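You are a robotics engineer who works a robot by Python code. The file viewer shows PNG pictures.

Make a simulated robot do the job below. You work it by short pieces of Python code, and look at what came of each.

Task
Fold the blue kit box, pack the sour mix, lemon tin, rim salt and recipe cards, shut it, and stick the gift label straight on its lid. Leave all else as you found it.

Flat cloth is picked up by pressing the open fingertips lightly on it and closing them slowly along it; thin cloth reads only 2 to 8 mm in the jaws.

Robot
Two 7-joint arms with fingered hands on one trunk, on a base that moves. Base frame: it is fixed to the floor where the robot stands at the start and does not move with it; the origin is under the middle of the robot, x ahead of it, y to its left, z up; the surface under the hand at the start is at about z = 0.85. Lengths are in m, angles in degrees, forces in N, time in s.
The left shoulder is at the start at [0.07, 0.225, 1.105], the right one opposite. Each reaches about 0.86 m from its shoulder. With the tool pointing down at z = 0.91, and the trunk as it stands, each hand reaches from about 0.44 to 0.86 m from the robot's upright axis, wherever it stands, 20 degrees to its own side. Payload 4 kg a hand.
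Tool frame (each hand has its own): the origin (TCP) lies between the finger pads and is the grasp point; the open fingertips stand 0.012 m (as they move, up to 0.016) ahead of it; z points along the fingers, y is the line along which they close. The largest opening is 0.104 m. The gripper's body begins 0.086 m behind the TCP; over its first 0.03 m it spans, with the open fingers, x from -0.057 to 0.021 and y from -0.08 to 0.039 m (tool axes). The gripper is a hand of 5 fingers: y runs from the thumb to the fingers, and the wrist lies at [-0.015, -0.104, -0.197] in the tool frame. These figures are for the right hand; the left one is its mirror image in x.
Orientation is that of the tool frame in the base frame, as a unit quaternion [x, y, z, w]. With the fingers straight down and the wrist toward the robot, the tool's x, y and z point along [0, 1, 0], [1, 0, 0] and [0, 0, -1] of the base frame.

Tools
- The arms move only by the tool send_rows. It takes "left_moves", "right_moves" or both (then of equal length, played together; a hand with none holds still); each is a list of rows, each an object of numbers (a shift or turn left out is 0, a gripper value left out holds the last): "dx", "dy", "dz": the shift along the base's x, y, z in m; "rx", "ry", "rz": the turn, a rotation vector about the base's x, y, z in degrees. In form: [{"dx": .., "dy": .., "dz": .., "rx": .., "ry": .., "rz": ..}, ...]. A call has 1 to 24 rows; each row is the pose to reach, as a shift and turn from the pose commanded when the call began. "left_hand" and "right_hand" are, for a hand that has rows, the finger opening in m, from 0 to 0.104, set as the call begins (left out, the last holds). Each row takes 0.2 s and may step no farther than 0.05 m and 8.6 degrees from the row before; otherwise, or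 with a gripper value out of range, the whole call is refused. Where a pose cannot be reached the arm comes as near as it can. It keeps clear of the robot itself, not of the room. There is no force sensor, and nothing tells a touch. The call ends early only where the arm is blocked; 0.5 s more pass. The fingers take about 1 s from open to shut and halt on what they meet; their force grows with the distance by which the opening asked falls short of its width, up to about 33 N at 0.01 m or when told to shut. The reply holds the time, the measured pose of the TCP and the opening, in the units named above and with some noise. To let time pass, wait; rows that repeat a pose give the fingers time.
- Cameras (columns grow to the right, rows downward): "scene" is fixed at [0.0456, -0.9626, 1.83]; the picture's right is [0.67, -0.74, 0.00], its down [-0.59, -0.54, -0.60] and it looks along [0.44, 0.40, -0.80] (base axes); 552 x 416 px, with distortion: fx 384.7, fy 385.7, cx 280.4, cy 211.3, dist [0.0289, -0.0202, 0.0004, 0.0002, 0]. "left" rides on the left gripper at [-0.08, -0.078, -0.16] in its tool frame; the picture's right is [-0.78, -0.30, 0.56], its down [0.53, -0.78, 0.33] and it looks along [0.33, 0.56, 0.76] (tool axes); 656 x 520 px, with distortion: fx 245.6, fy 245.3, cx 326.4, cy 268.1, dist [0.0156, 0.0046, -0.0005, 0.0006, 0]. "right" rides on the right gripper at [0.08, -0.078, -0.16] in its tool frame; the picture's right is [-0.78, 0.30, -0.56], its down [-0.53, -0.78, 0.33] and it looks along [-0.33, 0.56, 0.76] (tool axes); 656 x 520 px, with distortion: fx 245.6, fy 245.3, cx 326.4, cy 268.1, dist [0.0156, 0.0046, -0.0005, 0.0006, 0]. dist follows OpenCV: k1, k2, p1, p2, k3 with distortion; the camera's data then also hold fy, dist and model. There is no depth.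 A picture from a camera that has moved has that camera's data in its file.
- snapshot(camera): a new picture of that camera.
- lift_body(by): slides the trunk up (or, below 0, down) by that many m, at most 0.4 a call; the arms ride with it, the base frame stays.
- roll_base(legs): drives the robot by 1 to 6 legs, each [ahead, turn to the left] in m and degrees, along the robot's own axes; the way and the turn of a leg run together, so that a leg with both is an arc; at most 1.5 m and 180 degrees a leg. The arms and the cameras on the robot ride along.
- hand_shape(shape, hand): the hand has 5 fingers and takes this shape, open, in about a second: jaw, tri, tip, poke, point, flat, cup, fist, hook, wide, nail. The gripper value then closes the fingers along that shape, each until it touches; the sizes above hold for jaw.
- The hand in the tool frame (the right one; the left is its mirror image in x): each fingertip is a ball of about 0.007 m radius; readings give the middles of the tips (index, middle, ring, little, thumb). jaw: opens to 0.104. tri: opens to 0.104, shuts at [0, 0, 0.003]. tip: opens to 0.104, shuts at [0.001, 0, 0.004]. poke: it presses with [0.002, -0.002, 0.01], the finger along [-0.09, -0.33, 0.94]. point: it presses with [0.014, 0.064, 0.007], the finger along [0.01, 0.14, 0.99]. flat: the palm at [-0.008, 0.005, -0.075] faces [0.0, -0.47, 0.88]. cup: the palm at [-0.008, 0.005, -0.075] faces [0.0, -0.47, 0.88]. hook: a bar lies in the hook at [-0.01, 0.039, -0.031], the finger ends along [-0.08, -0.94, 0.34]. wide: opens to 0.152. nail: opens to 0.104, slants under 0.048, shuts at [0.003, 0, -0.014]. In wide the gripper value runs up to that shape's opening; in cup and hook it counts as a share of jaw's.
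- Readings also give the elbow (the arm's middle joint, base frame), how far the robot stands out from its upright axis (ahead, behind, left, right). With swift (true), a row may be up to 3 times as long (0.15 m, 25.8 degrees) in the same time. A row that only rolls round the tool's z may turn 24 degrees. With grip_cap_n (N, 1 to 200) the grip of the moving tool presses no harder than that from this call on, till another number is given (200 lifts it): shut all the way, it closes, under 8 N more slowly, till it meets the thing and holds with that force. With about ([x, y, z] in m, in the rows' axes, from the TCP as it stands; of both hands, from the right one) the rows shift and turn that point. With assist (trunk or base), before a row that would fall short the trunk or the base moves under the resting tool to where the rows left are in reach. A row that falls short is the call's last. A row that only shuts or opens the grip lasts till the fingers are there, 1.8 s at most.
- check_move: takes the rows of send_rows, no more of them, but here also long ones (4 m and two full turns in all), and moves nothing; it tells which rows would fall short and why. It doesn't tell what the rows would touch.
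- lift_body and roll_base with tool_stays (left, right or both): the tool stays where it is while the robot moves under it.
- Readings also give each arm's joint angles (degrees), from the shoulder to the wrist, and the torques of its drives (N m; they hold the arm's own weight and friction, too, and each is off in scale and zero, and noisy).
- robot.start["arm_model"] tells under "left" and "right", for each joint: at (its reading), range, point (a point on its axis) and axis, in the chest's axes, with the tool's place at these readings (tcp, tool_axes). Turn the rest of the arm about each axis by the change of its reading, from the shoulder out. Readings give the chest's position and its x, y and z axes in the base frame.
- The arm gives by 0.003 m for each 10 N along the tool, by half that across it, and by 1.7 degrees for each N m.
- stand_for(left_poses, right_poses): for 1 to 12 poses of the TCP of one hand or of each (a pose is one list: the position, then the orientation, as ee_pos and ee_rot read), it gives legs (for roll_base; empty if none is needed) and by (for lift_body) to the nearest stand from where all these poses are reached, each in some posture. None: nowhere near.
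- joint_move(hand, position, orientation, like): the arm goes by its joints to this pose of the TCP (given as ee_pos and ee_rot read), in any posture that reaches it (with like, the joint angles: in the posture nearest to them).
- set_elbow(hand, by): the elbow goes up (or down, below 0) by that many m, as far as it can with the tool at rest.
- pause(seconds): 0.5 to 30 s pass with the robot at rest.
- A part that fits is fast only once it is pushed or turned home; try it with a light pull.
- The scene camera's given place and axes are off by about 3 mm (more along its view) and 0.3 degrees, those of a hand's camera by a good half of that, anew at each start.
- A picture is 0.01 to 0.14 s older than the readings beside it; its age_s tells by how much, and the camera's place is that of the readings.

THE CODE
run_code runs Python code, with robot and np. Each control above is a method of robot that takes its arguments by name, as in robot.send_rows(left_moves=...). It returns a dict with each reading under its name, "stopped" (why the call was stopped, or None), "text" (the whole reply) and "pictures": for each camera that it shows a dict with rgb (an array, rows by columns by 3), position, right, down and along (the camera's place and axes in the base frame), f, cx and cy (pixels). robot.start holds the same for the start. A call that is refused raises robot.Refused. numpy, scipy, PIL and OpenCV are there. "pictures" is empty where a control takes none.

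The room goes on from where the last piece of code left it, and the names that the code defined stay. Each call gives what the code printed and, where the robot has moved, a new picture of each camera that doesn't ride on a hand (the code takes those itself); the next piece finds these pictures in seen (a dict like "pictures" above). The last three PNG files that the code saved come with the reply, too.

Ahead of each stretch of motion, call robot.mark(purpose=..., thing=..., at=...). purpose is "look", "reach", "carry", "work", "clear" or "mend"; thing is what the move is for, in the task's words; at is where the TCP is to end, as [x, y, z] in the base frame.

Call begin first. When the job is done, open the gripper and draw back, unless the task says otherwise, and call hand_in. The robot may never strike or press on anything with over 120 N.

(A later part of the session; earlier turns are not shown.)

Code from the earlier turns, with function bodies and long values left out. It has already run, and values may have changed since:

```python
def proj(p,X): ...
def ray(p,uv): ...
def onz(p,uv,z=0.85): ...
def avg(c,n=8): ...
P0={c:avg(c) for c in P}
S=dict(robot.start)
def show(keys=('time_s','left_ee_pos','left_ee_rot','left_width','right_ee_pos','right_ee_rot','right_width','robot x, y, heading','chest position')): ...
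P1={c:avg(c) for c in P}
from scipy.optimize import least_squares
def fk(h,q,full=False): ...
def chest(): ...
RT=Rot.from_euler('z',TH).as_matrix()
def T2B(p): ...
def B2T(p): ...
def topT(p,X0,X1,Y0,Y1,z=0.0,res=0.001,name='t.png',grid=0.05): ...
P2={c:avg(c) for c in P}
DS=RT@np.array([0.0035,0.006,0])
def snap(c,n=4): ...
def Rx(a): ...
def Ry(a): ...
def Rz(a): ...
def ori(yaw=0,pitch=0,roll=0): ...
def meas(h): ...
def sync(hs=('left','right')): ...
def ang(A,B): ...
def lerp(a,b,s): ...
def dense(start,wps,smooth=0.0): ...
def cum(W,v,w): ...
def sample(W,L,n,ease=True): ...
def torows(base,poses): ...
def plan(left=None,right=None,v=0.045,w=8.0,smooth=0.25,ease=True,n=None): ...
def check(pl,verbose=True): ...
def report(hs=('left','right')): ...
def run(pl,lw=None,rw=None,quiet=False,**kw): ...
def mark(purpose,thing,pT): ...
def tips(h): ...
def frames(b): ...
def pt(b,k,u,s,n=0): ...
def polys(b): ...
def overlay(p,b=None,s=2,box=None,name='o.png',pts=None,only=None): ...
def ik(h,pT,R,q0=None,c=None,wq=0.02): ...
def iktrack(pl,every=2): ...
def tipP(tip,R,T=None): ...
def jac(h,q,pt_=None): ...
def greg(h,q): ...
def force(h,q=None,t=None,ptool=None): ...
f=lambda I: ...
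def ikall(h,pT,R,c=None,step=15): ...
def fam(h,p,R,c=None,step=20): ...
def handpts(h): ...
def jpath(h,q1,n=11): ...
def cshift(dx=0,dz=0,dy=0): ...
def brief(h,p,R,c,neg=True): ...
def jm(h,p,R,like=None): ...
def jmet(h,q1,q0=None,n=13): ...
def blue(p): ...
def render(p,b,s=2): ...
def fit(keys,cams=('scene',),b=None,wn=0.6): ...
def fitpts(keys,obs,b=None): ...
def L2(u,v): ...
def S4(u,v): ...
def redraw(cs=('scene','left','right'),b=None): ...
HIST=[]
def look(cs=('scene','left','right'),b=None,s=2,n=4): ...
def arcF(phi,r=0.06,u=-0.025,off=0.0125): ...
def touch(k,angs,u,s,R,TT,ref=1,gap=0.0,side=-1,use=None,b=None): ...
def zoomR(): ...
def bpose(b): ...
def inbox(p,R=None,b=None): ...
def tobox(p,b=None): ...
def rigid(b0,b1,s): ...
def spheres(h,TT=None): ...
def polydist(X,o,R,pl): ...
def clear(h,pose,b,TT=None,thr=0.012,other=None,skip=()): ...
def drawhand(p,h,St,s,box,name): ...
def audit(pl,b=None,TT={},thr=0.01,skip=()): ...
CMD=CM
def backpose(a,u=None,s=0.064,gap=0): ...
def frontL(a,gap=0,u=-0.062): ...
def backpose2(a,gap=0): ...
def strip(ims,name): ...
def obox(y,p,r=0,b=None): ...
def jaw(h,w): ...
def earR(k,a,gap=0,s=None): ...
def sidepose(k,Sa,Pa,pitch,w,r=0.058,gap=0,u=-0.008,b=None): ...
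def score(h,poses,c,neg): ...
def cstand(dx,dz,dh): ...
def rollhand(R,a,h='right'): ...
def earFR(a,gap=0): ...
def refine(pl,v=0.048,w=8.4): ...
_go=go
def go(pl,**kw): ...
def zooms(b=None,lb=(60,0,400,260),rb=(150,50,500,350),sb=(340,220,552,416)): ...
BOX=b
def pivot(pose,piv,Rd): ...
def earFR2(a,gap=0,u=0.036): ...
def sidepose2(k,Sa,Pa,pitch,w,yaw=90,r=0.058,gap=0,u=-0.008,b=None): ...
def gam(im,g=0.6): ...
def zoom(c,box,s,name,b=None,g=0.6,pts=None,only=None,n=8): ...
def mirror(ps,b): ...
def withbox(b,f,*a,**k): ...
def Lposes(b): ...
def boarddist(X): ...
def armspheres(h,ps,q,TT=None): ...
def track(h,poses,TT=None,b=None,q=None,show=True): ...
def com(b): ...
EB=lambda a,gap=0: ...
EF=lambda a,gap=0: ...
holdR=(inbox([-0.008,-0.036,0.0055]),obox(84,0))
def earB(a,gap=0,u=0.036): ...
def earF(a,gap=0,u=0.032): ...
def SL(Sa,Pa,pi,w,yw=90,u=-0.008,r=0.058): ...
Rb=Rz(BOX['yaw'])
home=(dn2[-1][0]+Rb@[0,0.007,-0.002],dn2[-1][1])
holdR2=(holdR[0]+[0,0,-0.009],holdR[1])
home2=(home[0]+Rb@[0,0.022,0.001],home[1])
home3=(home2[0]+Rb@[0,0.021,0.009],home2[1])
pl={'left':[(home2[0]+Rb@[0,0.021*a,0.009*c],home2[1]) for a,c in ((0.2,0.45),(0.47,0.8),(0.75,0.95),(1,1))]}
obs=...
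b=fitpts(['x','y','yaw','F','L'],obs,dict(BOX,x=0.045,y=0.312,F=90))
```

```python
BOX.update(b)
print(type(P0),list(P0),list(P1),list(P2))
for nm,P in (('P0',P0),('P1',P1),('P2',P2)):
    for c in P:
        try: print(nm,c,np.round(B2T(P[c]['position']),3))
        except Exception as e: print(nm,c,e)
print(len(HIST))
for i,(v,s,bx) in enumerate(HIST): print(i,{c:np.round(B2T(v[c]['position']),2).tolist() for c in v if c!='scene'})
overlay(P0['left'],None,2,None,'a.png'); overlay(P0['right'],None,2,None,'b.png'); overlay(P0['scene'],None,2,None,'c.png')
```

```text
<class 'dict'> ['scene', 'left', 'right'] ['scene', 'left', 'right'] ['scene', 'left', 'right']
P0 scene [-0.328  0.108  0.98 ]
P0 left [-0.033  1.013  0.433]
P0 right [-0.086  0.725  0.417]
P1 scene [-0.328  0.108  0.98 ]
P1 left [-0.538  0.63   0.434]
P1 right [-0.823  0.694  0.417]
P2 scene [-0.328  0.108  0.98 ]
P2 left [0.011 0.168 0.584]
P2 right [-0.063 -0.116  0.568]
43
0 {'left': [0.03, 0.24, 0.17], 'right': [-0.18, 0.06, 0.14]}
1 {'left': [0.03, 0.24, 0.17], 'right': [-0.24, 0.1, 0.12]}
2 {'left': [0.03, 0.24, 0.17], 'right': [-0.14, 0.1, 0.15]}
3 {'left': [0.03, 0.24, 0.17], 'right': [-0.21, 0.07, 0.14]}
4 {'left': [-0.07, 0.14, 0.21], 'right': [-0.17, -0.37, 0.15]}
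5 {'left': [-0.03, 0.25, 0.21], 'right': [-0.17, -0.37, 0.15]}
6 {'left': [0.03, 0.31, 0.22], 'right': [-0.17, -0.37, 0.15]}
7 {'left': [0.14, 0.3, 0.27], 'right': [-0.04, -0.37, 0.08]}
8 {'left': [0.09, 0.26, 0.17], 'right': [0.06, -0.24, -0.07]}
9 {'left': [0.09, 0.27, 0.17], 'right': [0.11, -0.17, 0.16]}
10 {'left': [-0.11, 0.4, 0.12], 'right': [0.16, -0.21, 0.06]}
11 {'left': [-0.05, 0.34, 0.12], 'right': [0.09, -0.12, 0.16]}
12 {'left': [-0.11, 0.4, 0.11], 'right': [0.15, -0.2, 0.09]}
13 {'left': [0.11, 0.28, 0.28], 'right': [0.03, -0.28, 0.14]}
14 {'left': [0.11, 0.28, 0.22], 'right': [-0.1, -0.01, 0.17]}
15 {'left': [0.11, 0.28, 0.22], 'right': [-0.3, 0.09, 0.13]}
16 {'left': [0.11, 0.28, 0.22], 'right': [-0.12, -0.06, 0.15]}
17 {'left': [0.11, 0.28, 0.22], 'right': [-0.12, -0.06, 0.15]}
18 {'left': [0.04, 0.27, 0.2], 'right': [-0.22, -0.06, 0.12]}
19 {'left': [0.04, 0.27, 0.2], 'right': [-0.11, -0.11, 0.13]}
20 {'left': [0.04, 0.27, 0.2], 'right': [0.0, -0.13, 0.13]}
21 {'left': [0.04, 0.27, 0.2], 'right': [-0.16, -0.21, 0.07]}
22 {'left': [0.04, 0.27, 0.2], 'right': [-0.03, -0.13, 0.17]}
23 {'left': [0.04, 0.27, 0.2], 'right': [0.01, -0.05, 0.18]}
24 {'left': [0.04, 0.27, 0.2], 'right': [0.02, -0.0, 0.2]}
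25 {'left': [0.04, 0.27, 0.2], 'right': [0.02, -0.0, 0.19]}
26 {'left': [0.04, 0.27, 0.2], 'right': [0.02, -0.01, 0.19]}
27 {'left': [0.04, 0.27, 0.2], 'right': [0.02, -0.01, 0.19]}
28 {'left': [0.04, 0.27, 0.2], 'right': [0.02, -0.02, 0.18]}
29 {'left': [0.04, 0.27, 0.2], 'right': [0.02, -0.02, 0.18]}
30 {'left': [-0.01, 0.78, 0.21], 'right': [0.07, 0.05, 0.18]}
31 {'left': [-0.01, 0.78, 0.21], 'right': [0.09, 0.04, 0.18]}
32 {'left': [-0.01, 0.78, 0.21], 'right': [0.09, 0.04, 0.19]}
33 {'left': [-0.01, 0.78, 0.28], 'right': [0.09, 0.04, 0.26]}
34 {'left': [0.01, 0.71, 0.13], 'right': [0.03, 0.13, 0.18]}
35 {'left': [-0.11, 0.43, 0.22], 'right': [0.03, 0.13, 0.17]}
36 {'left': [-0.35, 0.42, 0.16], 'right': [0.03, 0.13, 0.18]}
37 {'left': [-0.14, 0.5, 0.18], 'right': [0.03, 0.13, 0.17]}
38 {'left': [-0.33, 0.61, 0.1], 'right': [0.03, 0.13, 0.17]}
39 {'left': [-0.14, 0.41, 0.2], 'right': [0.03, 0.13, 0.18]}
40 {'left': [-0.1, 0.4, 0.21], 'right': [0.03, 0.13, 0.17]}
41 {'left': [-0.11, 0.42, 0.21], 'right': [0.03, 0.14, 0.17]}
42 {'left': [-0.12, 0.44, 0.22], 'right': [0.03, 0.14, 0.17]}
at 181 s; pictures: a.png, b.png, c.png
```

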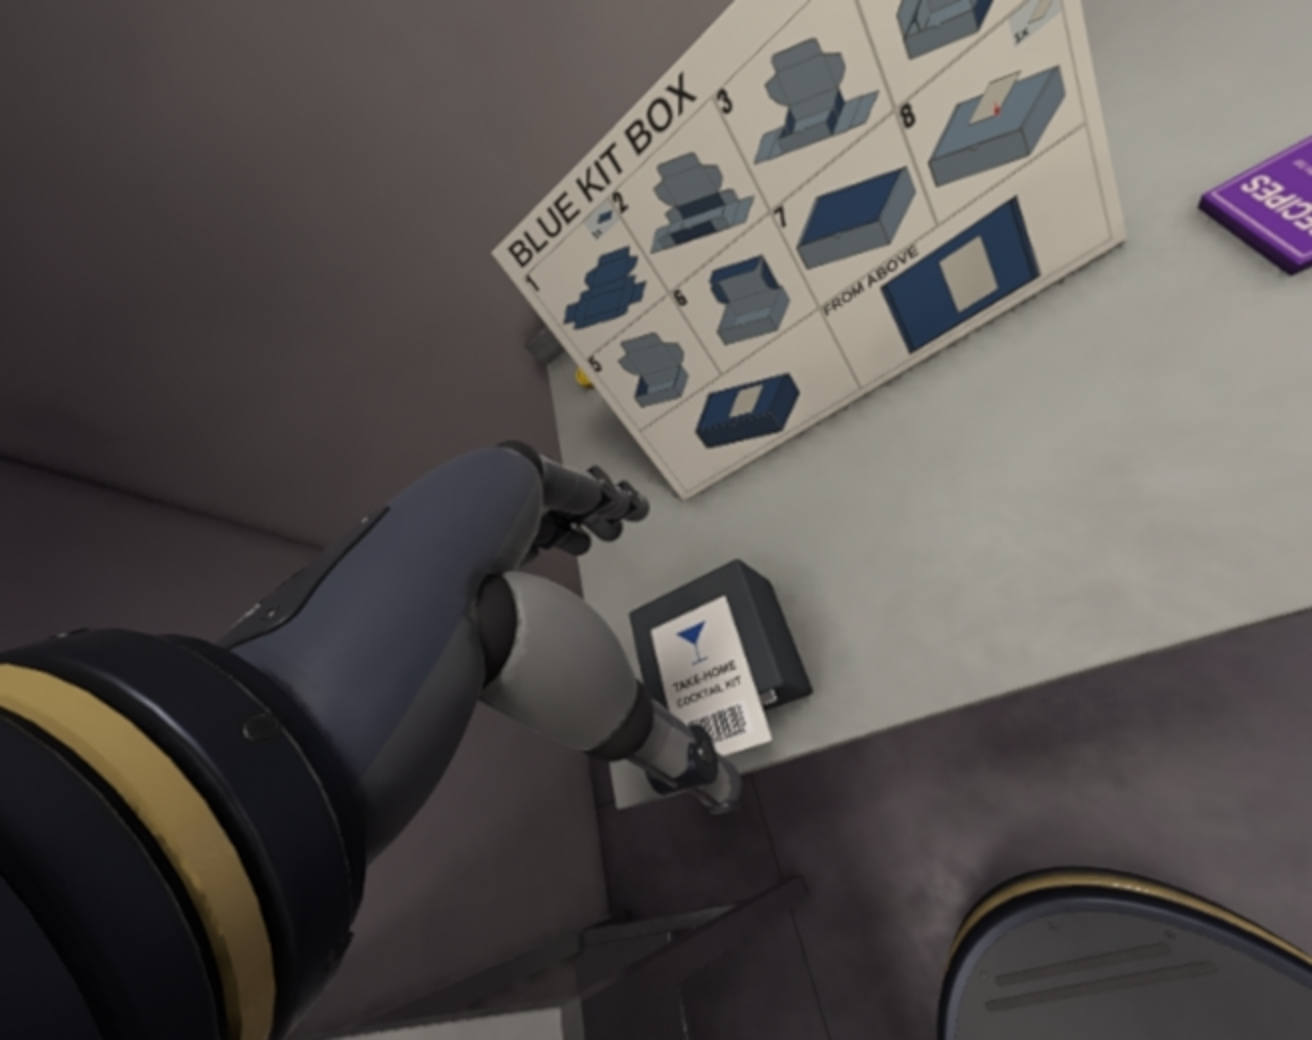

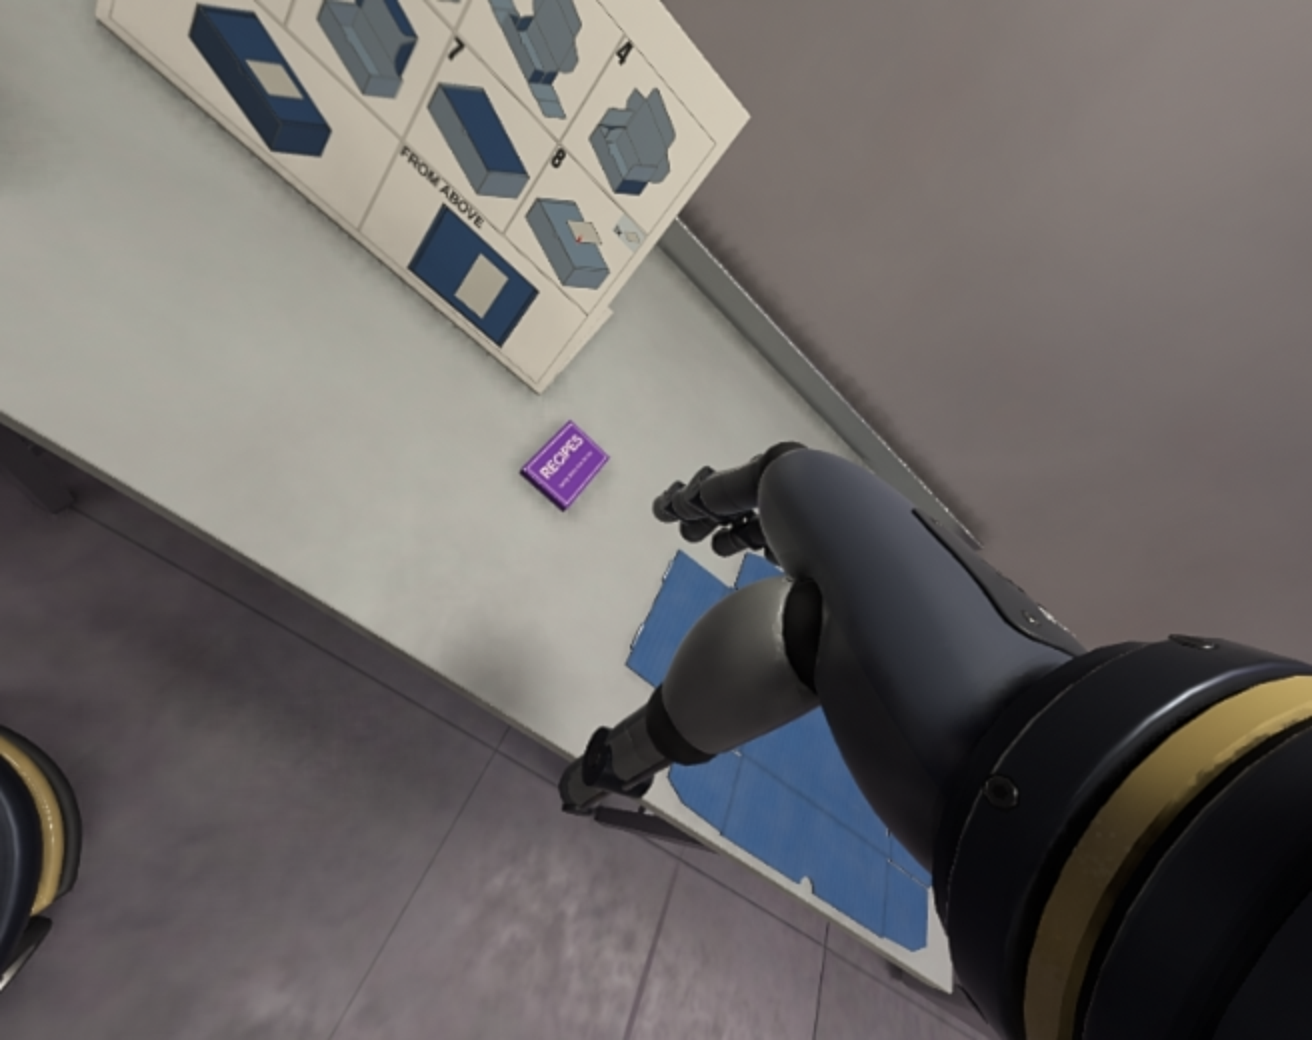

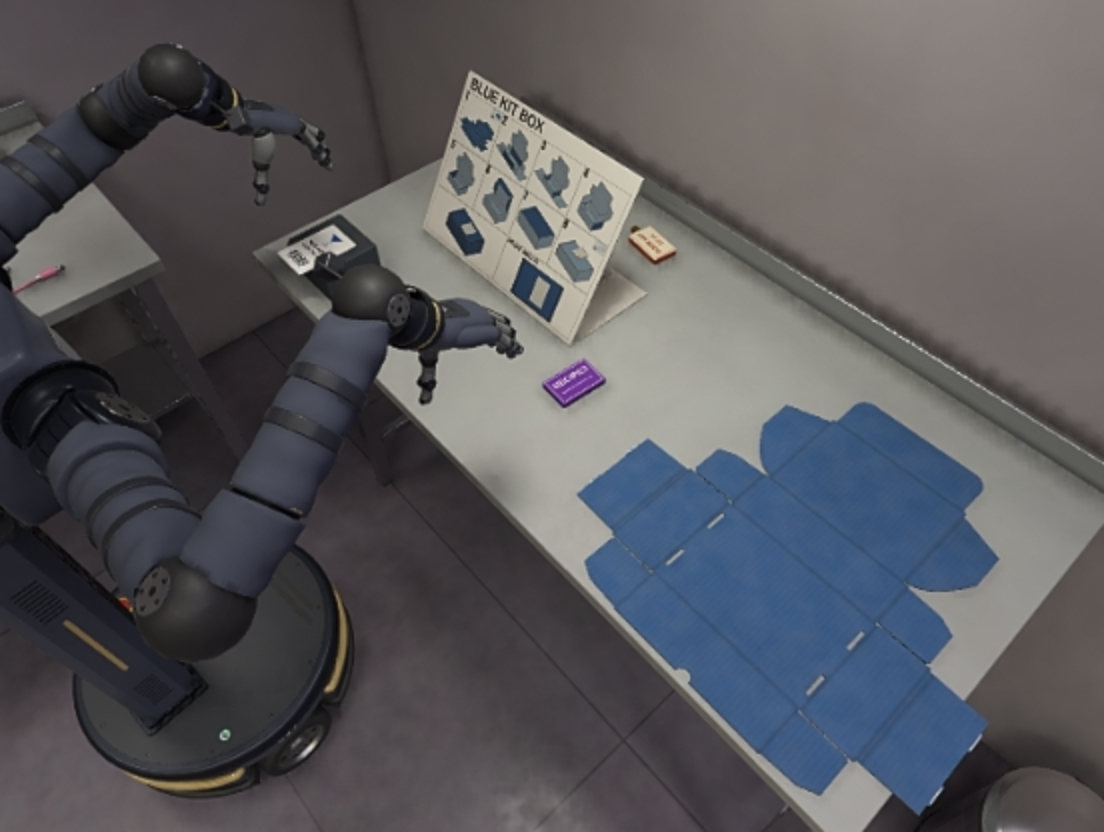

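```python
print(np.round(B2T(onz(P0['left'],*L2(584,378),0.86)),3)) if onz.__code__.co_argcount==4 else print(np.round(B2T(onz(P0['left'],L2(584,378),0.86)),3))
def findcol(p,test):
    a=np.asarray(p['rgb']).astype(float); m=test(a[...,0],a[...,1],a[...,2]); vs,us=np.nonzero(m); out=[]
    for u,v in zip(us,vs):
        try: X=B2T(onz(p,u,v,0.86)) if onz.__code__.co_argcount==4 else B2T(onz(p,np.array([u,v],float),0.86))
        except Exception: continue
        if 0.4<X[0]<0.75 and 0.7<X[1]<1.45: out.append((u,v,*X[:2]))
    return np.array(out)
allp=[('P0'+c,P0[c]) for c in P0]+[('P1'+c,P1[c]) for c in P1]+[('P2'+c,P2[c]) for c in P2]+[('H%d%s'%(i,c),v[c]) for i,(v,_,_) in enumerate(HIST) for c in v if c!='scene']
for nm,p in allp:
    g=findcol(p,lambda r,g,b:(g>r*1.25)&(g>b*1.1)&(g>40)); y=findcol(p,lambda r,g,b:(r>b*2.2)&(g>b*1.9)&(g>70))
    if len(g)>3 or len(y)>3: print(nm,len(g),np.round(g.mean(0),2) if len(g) else '',len(y),np.round(y.mean(0),2) if len(y) else '')
```

```text
[0.57  1.274 0.01 ]
P0left 0  28 [290.93 189.14   0.57   1.28]
H7right 15 [277.47 137.27   0.57   1.08] 0 
H11right 55 [481.22 180.71   0.57   1.1 ] 0
at 181 s; pictures: none, as the robot has not moved
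```

```python
zoom(HIST[11][0]['right'],(430,130,540,240),9,'a.png',g=0.8); zoom(HIST[7][0]['right'],(230,90,340,200),9,'b.png',g=0.8); zoom(P0['left'],(260,160,330,230),12,'c.png',g=0.8)
```

```text
at 181 s; pictures: a.png, b.png, c.png
```

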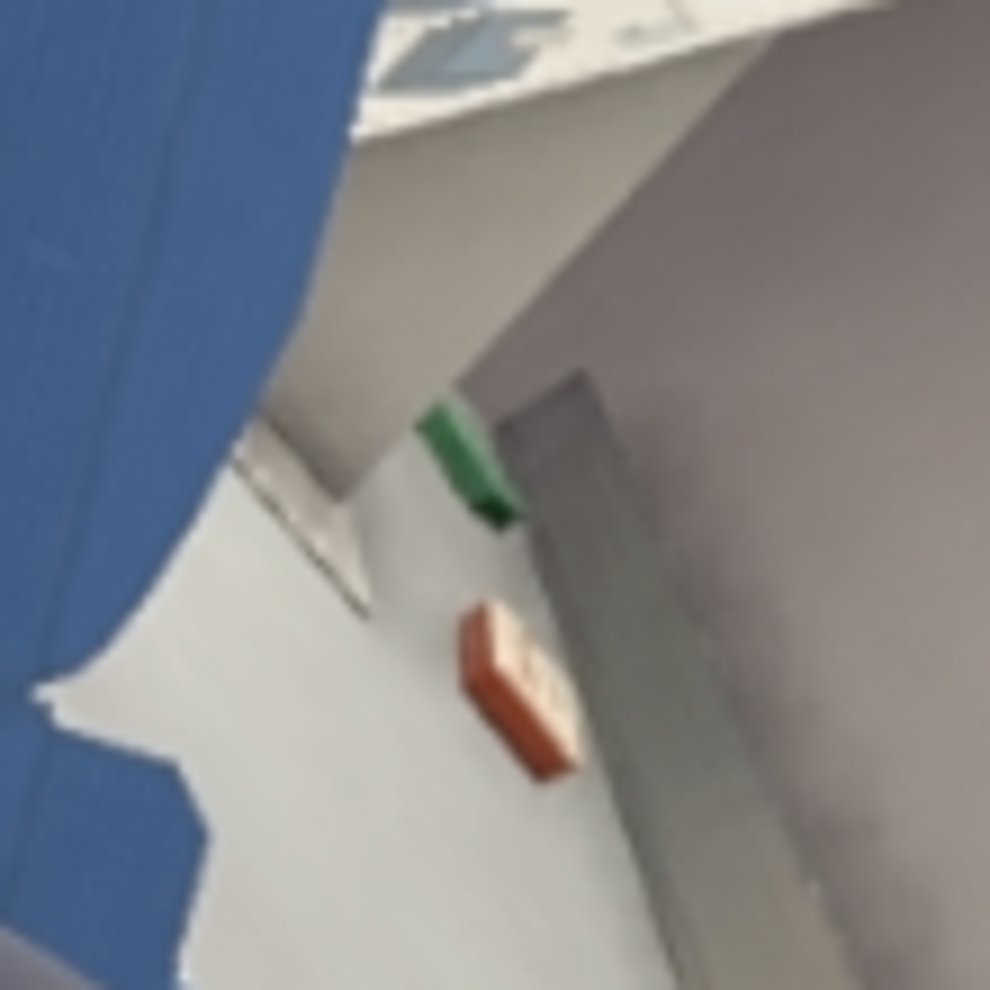

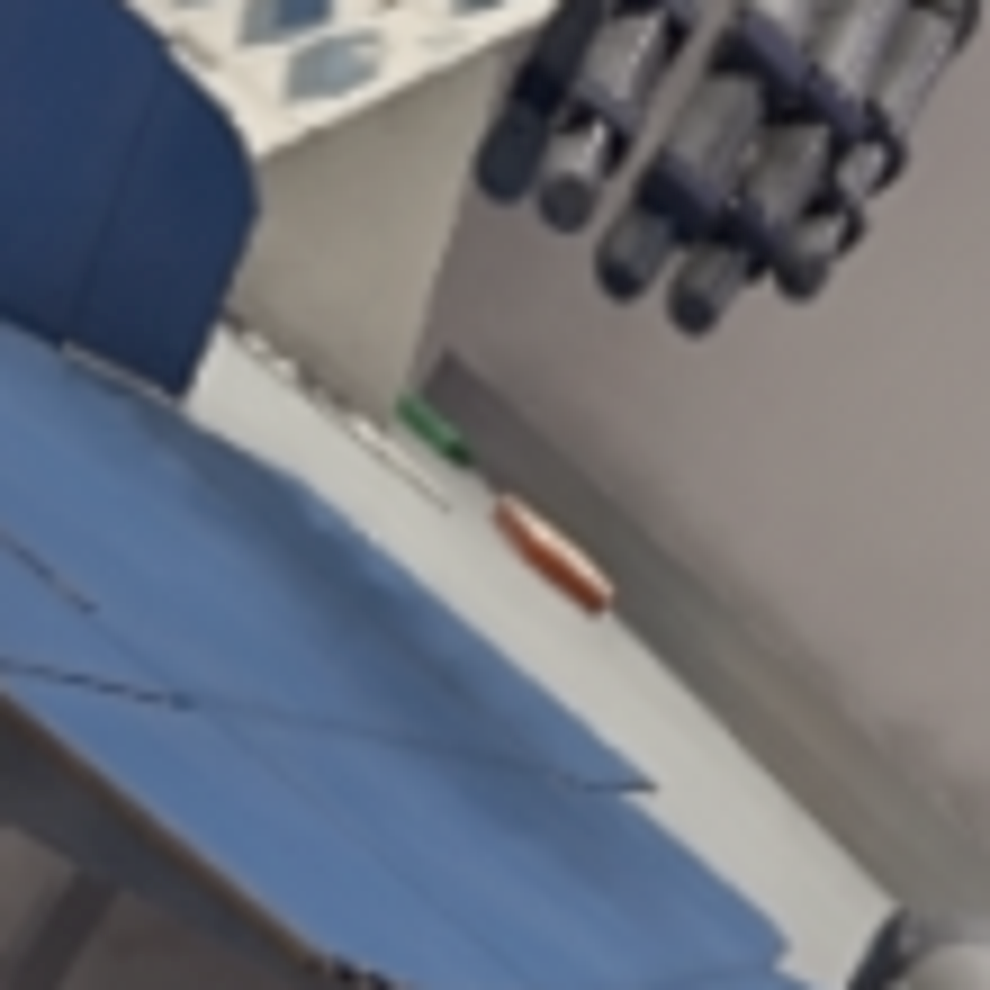

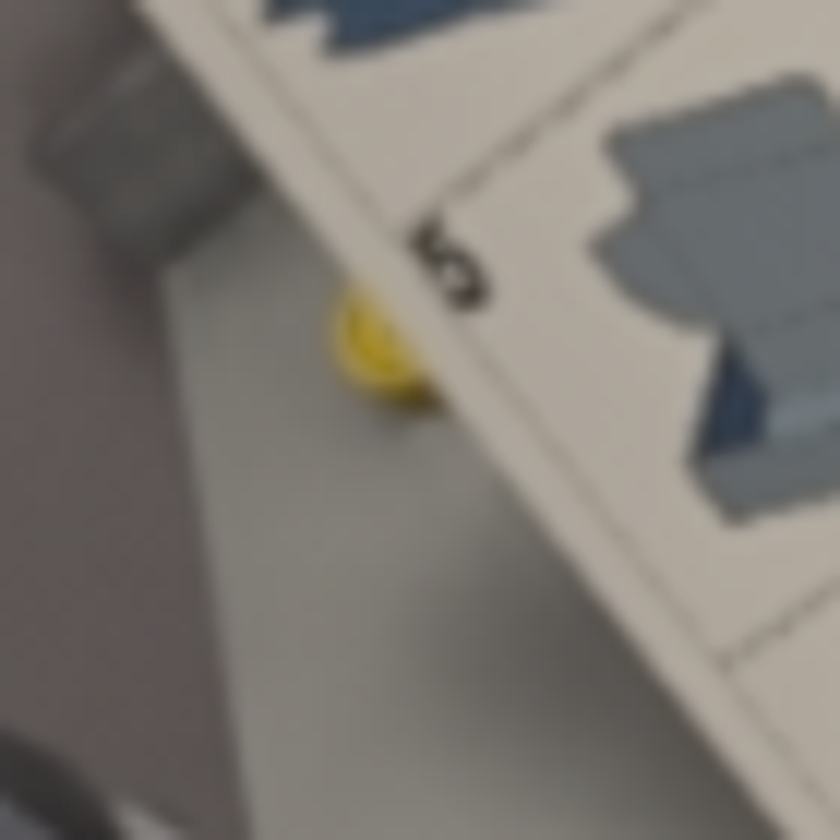

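```python
p=HIST[11][0]['right']; Z=lambda u,v:np.array([430+u/9-0.5,130+v/9-0.5])
print(np.round(B2T(p['position']),3))
for nm,u,v,z in [('g',415,428,0),('g',455,490,0),('g',500,533,0),('g',527,513,0.012),('g top',440,398,0.012),('s',460,620,0),('s',460,688,0),('s',540,785,0),('s top',580,768,0.02),('foot',370,617,0),('bs',497,428,0)]:
    print(nm,np.round(B2T(onz(p,Z(u,v),0.85+z)),3))
p=P0['left']; Z=lambda u,v:np.array([260+u/12-0.5,160+v/12-0.5])
for u,v,z in [(333,335,0.025),(390,395,0.025),(350,290,0.025),(410,410,0),(160,272,0)]: print('y',np.round(B2T(onz(p,Z(u,v),0.85+z)),3))
# room corner on the back wall plane
p=P0['scene']
for uv in [(325,0),(388,175)]:
    d=RT.T@ray(p,L2(*uv)); o=B2T(p['position']); print('corner',[np.round(o+d*(X-o[0])/d[0],3) for X in (0.68,0.72)])
p=P0['left']
for uv in [(0,457),(320,549)]:
    d=RT.T@ray(p,L2(*uv)); o=B2T(p['position']); print('corner',[np.round(o+d*(X-o[0])/d[0],3) for X in (0.68,0.72)])
print('floor-wall',[np.round(B2T(onz(P0['left'],L2(*uv),0)),3) for uv in [(595,810),(610,915)]],[np.round(B2T(onz(P0['scene'],L2(*uv),0)),3) for uv in [(200,358),(300,305)]])
print('axis',np.round(B2T(np.r_[S['robot x, y, heading'][:2],0.85]),3) if 'robot x, y, heading' in S else list(S))
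```

```text
[ 0.092 -0.116  0.158]
g [0.555 1.122 0.   ]
g [0.582 1.095 0.   ]
g [0.623 1.116 0.   ]
g [0.627 1.127 0.012]
g top [0.559 1.148 0.012]
s [0.549 0.89  0.   ]
s [0.532 0.8   0.   ]
s [0.583 0.795 0.   ]
s top [0.562 0.753 0.02 ]
foot [0.47  0.761 0.   ]
bs [0.668 1.351 0.   ]
y [0.566 1.278 0.025]
y [0.533 1.266 0.025]
y [0.576 1.27  0.025]
y [0.558 1.276 0.   ]
y [0.675 1.346 0.   ]
corner [array([ 0.68 ,  2.203, -0.047]), array([ 0.72 ,  2.287, -0.088])]
corner [array([ 0.68 ,  2.053, -0.533]), array([ 0.72 ,  2.131, -0.593])]
corner [array([0.68 , 2.046, 0.438]), array([0.72 , 2.104, 0.438])]
corner [array([0.68 , 2.048, 0.   ]), array([ 0.72 ,  2.106, -0.024])]
floor-wall [array([ 0.097,  2.087, -0.85 ]), array([-0.153,  2.084, -0.85 ])] [array([-0.086,  2.073, -0.85 ]), array([ 0.269,  2.069, -0.85 ])]
axis [-0.399  0.252  0.   ]
at 181 s; pictures: none, as the robot has not moved
```

```python
ax=B2T(np.r_[S['robot x, y, heading'][:2],0.85]); hd=S['robot x, y, heading'][2]+5.67
def rel(X): return np.round(Rz(-hd)@(X-ax),3)
def tri2(obs):
    A=np.zeros((3,3)); c=np.zeros(3)
    for p,uv in obs:
        d=ray(p,uv); d=d/np.linalg.norm(d); M=np.eye(3)-np.outer(d,d); A+=M; c+=M@np.asarray(p['position'])
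    X=np.linalg.solve(A,c); return B2T(X),[np.round(proj(p,X)-uv,1) for p,uv in obs]
for a,b_ in [((1237,387),(1118,358)),((1250,540),(1250,420))]:
    X,r=tri2([(HIST[42][0]['left'],L2(*a)),(HIST[34][0]['left'],L2(*b_))]); print(rel(X),r)
overlay(P2['left'],None,2,None,'a.png'); overlay(P1['scene'],None,2,None,'b.png'); overlay(P2['scene'],None,2,None,'c.png')
print(S['stands out'],S['chest position'])
```

```text
[-0.038 -0.072 -0.557] [array([0.9, 0.1]), array([-0.6,  0.3])]
[-0.037  0.099 -0.561] [array([-0.2, -0.1]), array([ 0.2, -0.1])]
[0.589, 0.27, 0.57, 0.325] [-0.0128, -0.8092, 1.3479]
at 181 s; pictures: a.png, b.png, c.png
```

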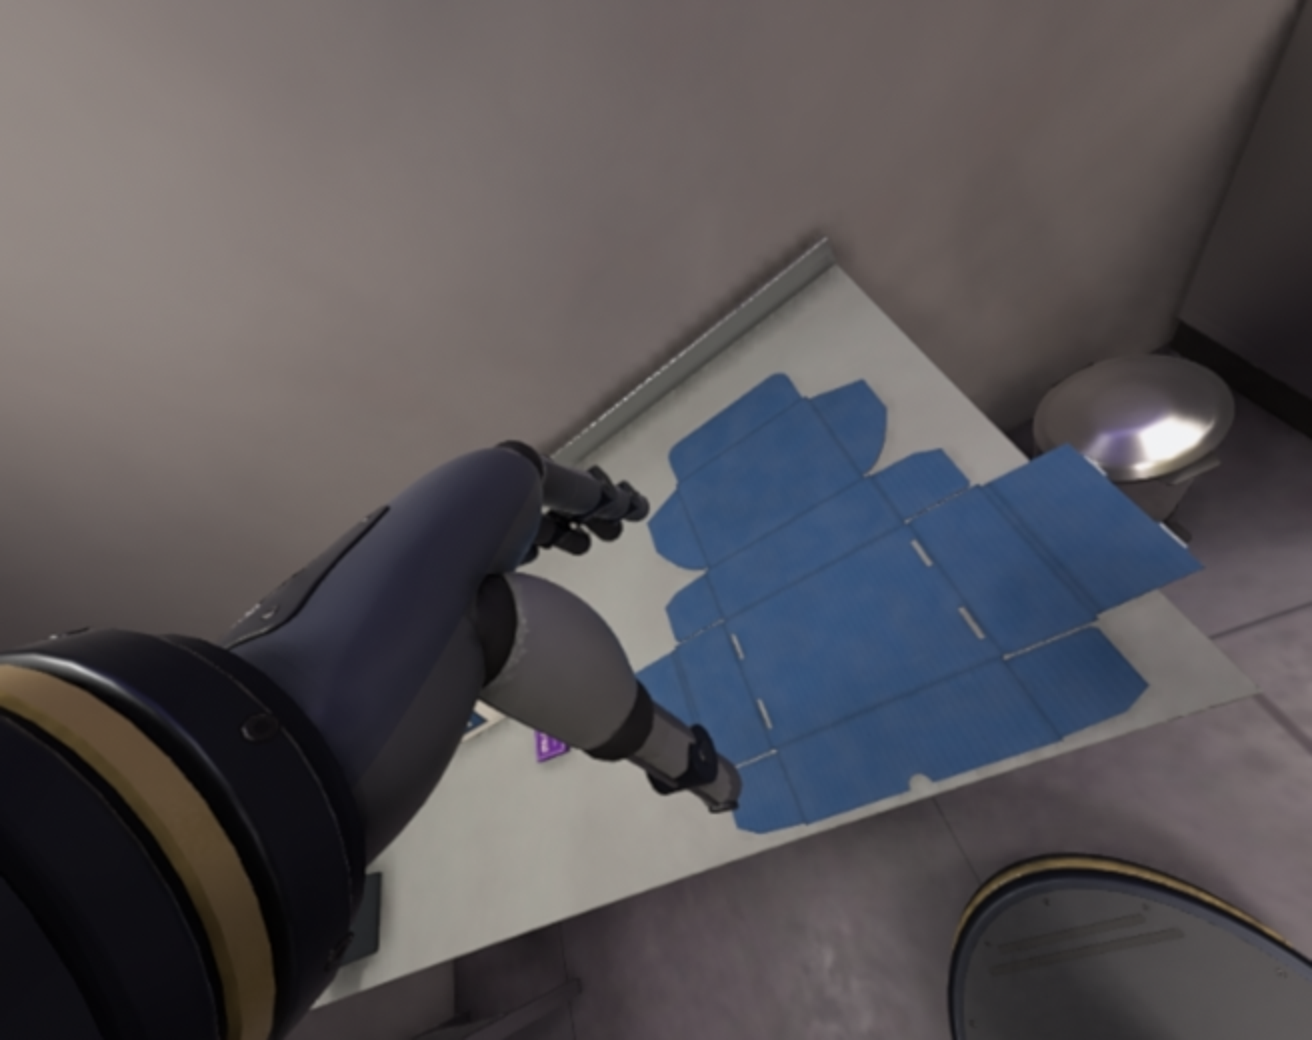

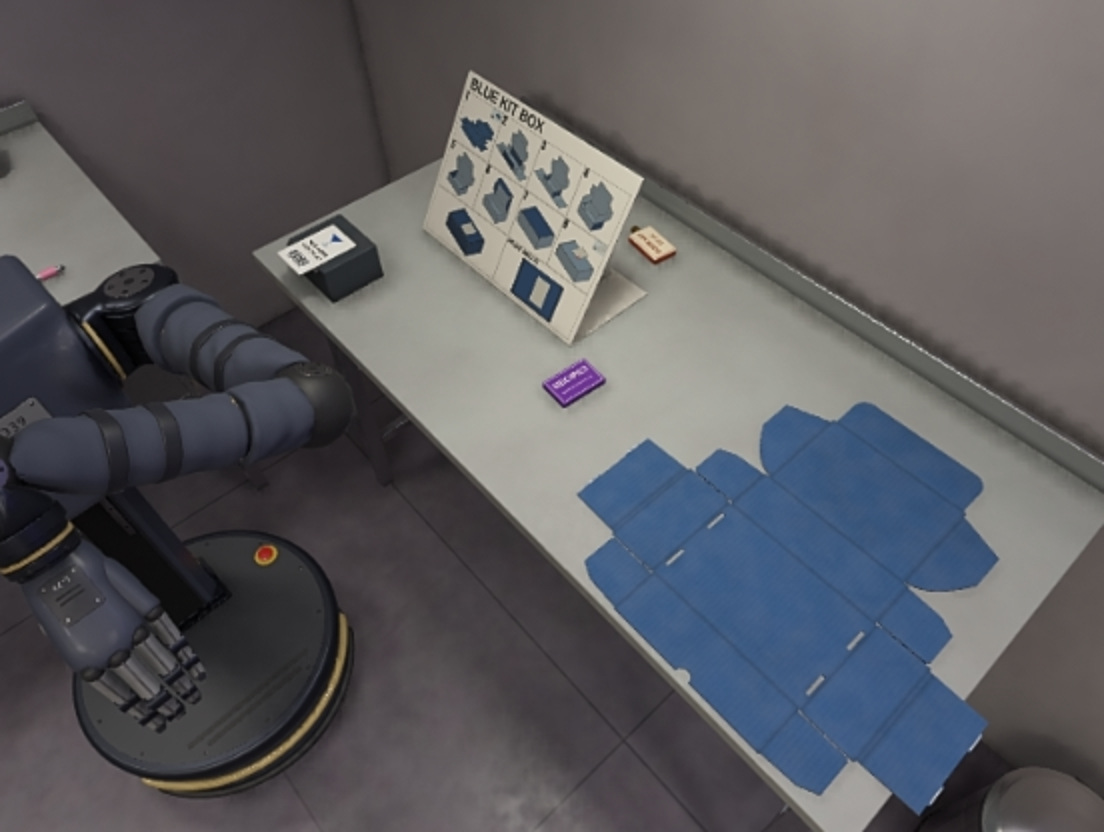

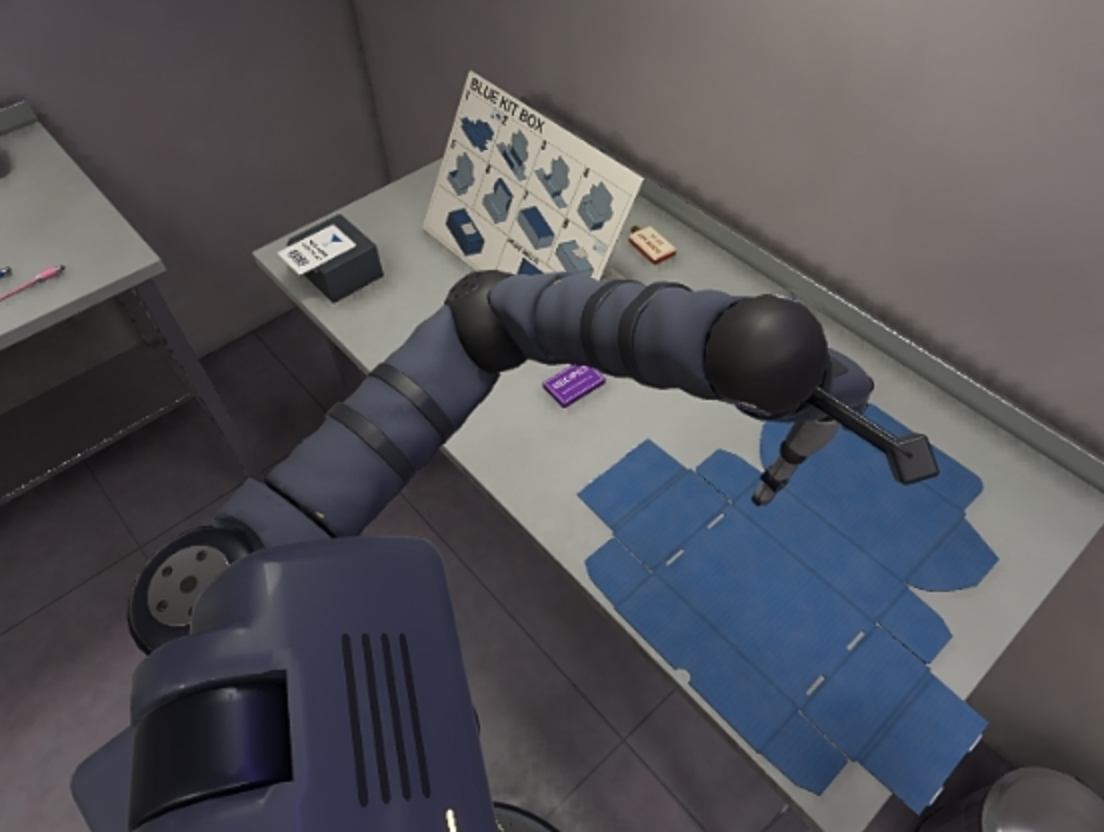

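```python
sc=snap('scene',16)
zoom(sc,(300,100,350,140),20,'a.png',g=0.9); zoom(sc,(262,170,312,210),20,'b.png',g=0.9)
zoom(HIST[33][0]['left'],(240,380,350,490),9,'c.png',g=0.9)
```

```text
at 181 s; pictures: a.png, b.png, c.png
```

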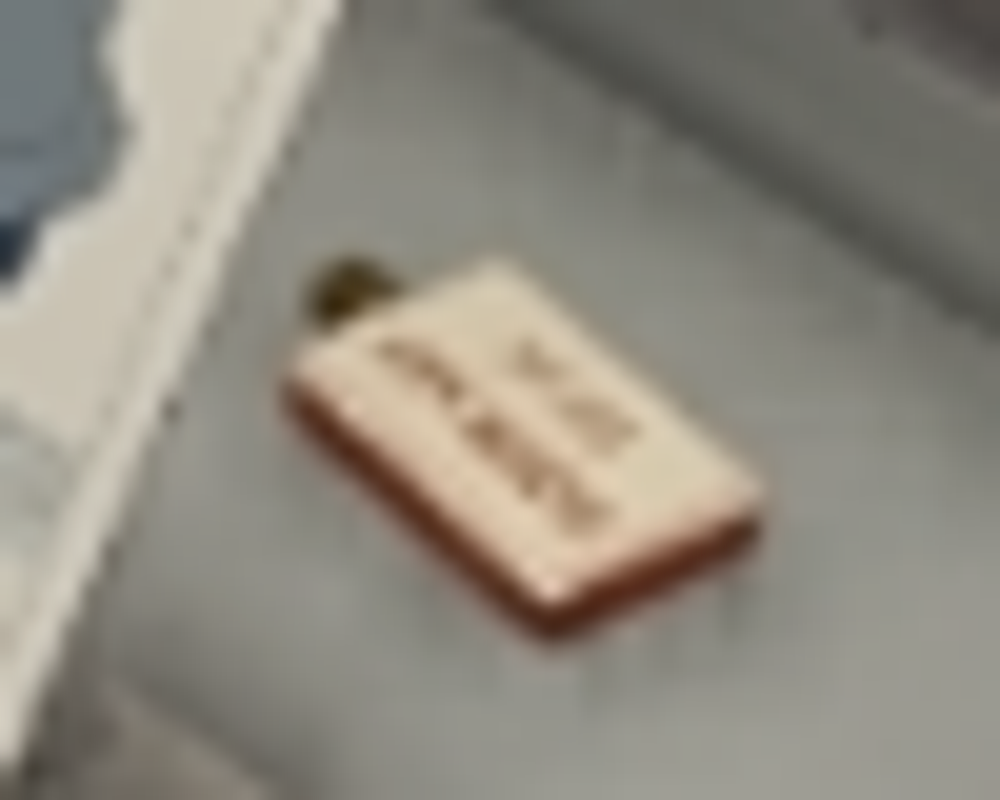

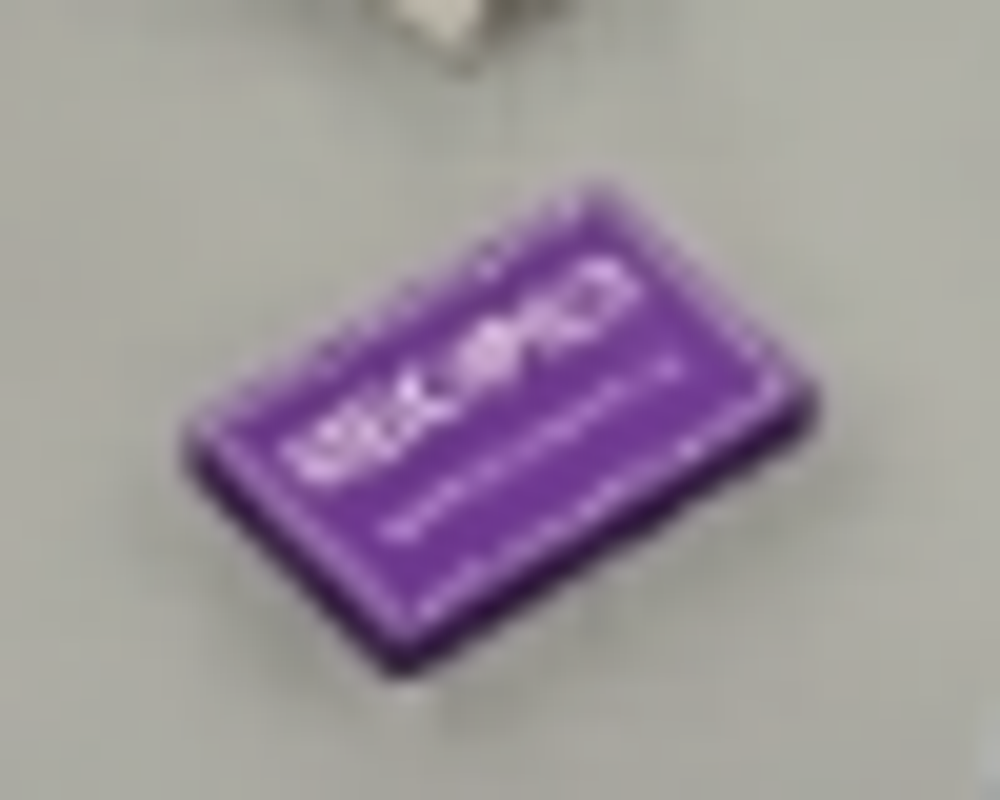

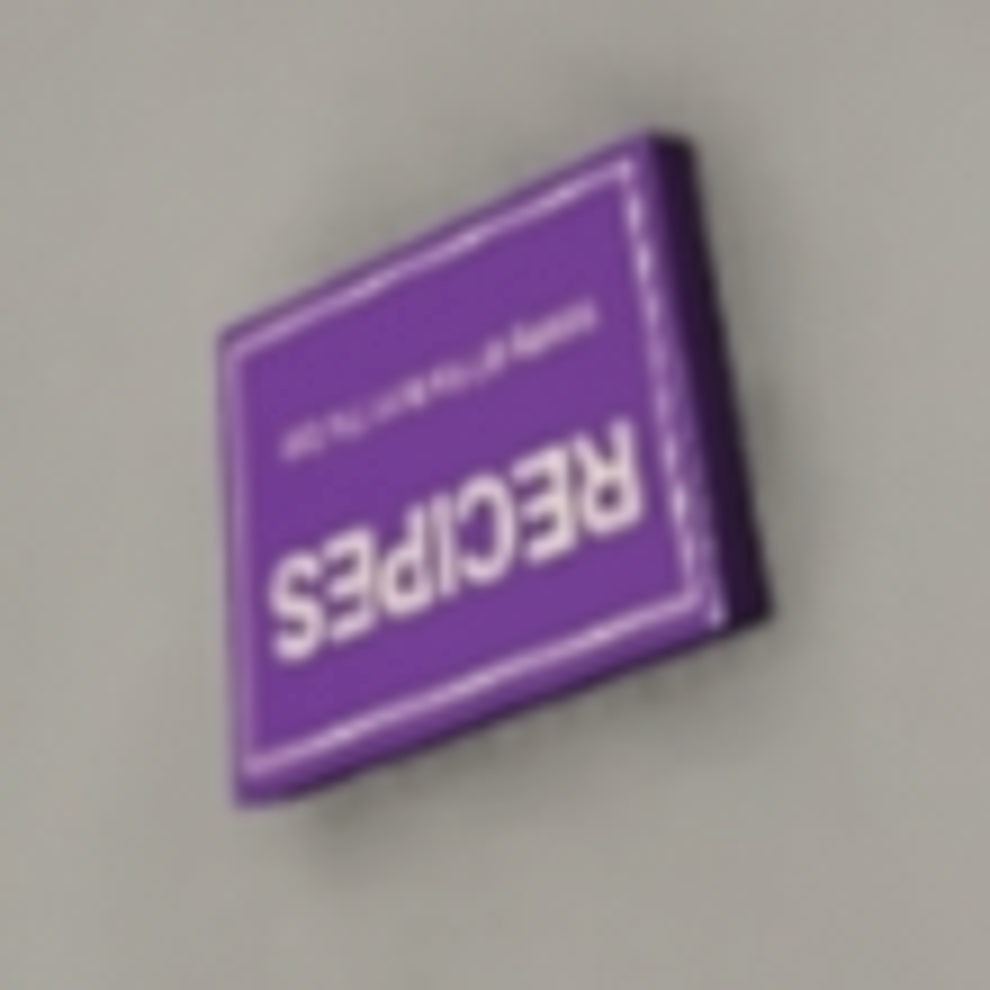

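```python
def ZZ(u0,v0,s): return lambda u,v:np.array([u0+u/s-0.5,v0+v/s-0.5])
def blockpt(x,sx,sy,top): return np.r_[x[:2],0]+Rz(x[2])@np.array([sx*x[3]/2,sy*x[4]/2,x[5]*top])
def fitblock(obs,x0,fixed=()):
    x0=np.array(x0,float); sc_=np.array([.001,.001,1,.001,.001,.001]); 
    for i in fixed: sc_[i]=0
    f=lambda d:np.r_[np.concatenate([proj(p,T2B(blockpt(x0+d*sc_,sx,sy,t)))-uv for p,sx,sy,t,uv in obs]),d*0.003]
    s=least_squares(f,np.zeros(6)); x=x0+s.x*sc_; print(np.round(x,4),np.round(s.fun[:-6],1)); return x
Z=ZZ(300,100,20)
SOUR=fitblock([(sc,-1,1,1,Z(280,365)),(sc,1,1,1,Z(498,252)),(sc,1,-1,1,Z(772,498)),(sc,-1,-1,1,Z(552,610)),(sc,-1,-1,0,Z(548,657)),(sc,-1,1,0,Z(283,410)),(sc,1,-1,0,Z(762,545))],[0.575,0.85,0,0.06,0.09,0.02])
print(np.round(B2T(onz(sc,Z(350,290),0.86)),3))
Z=ZZ(262,170,20); Z2=ZZ(240,380,9); h=HIST[33][0]['left']
CARD=fitblock([(sc,-1,1,1,Z(180,432)),(sc,1,1,1,Z(598,178)),(sc,1,-1,1,Z(825,385)),(sc,-1,-1,1,Z(402,650)),(sc,-1,-1,0,Z(400,687))],[0.235,0.7,0,0.095,0.062,0.012])
CARD2=fitblock([(h,-1,1,1,Z2(728,632)),(h,1,1,1,Z2(236,805)),(h,1,-1,1,Z2(216,330)),(h,-1,-1,1,Z2(645,126)),(h,-1,-1,0,Z2(692,138)),(h,-1,1,0,Z2(775,615))],[0.235,0.7,0,0.095,0.062,0.012])
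# board corners
p=P0['scene']; pl_=P0['left']; pr=P0['right']
p=dict(p); p['position']=np.asarray(p['position'])+DS
for nm,o in [('TL',[(p,L2(470,70)),(pl_,L2(491,252))]),('TR',[(p,L2(643,177)),(pr,L2(749,117))]),('BR',[(p,L2(571,343)),(pr,L2(540,394)),(pl_,L2(1125,241))]),('BL',[(p,L2(422,229)),(pr,L2(97,22)),(pl_,L2(684,499))]),('foot',[(p,L2(648,293)),(pr,L2(613,312))])]:
    X,r=tri2(o); print(nm,np.round(X,3),r)
```

```text
[ 0.5727  0.849  -7.7923  0.0526  0.0833  0.0118] [ 0.1 -0.2  0.   0.4  0.1  0.   0.1 -0.2 -0.1 -0.1 -0.3  0.   0.2  0.1]
[0.579 0.901 0.01 ]
[ 0.2342  0.7008 -3.6165  0.0888  0.058   0.0094] [-0.  -0.   0.  -0.  -0.1  0.  -0.   0.   0.1  0. ]
[ 0.2366  0.6924 -4.6228  0.0885  0.0582  0.0106] [-0.4 -0.7 -0.2  0.2  0.3  0.   0.2  0.3  0.1 -0.4 -0.   0.6]
TL [0.425 1.18  0.268] [array([0. , 0.2]), array([-0.3, -0.1])]
TR [0.431 0.765 0.266] [array([0.3, 1.1]), array([ 0.3, -2.7])]
BR [0.284 0.765 0.006] [array([-0.2,  1.2]), array([-0.3, -1.6]), array([ 0.2, -1.3])]
BL [0.278 1.18  0.007] [array([ 0.7, -0.1]), array([-0.8, -3. ]), array([1.1, 1.7])]
foot [0.475 0.765 0.003] [array([-0. ,  0.4]), array([ 0.1, -0.6])]
at 181 s; pictures: none, as the robot has not moved
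```

```python
pinL=(inbox([-0.004,0.1225,0.027]),obox(-90,-3))
holdR3=(holdR[0]+[0,0,0.003],holdR[1])
pl=plan(left=[(CMD['left'][0]+Rz(BOX['yaw'])@[0,-0.018,-0.004],CMD['left'][1]),pinL],right=[CMD['right'],holdR3],n=4)
audit({'left':pl['left']},BOX,{'left':jaw('left',0.07)})
mark('reach','left side wall of the blue kit box',pinL[0])
go(pl); print(force('left'),force('right'),S['right_fingertips'])
look(b=BOX)
```

```text
left 0 {'IL': ('idx', 8)}
left T [-0.014   0.4156  0.028 ] err mm [0.3 1.1 1. ] ang 0.2 w 0.0698 q [69.7, 59.0, -121.9, 114.4, 29.8, -21.3, 35.0] tq [9.54, 3.81, 4.56, 1.14, -0.19, 0.79, 0.07]
right T [0.0729 0.2376 0.0146] err mm [-2.2  2.8  6.1] ang 0.6 w 0.0549 q [38.9, 6.4, -50.6, 61.1, -109.8, 79.2, 96.1] tq [9.68, 1.7, 1.64, 1.97, -0.99, -0.05, -0.15]
[-2.6  1.3  4. ] [-1.3  1.8 11.5] [[0.0074, 0.0348, 0.0044], [-0.011, 0.0345, 0.0048], [-0.0273, 0.0332, 0.001], [-0.0435, 0.0356, -0.0122], [-0.0003, -0.0362, 0.003]]
at 183 s; pictures: scene, scene.png, left.png, right.png
```

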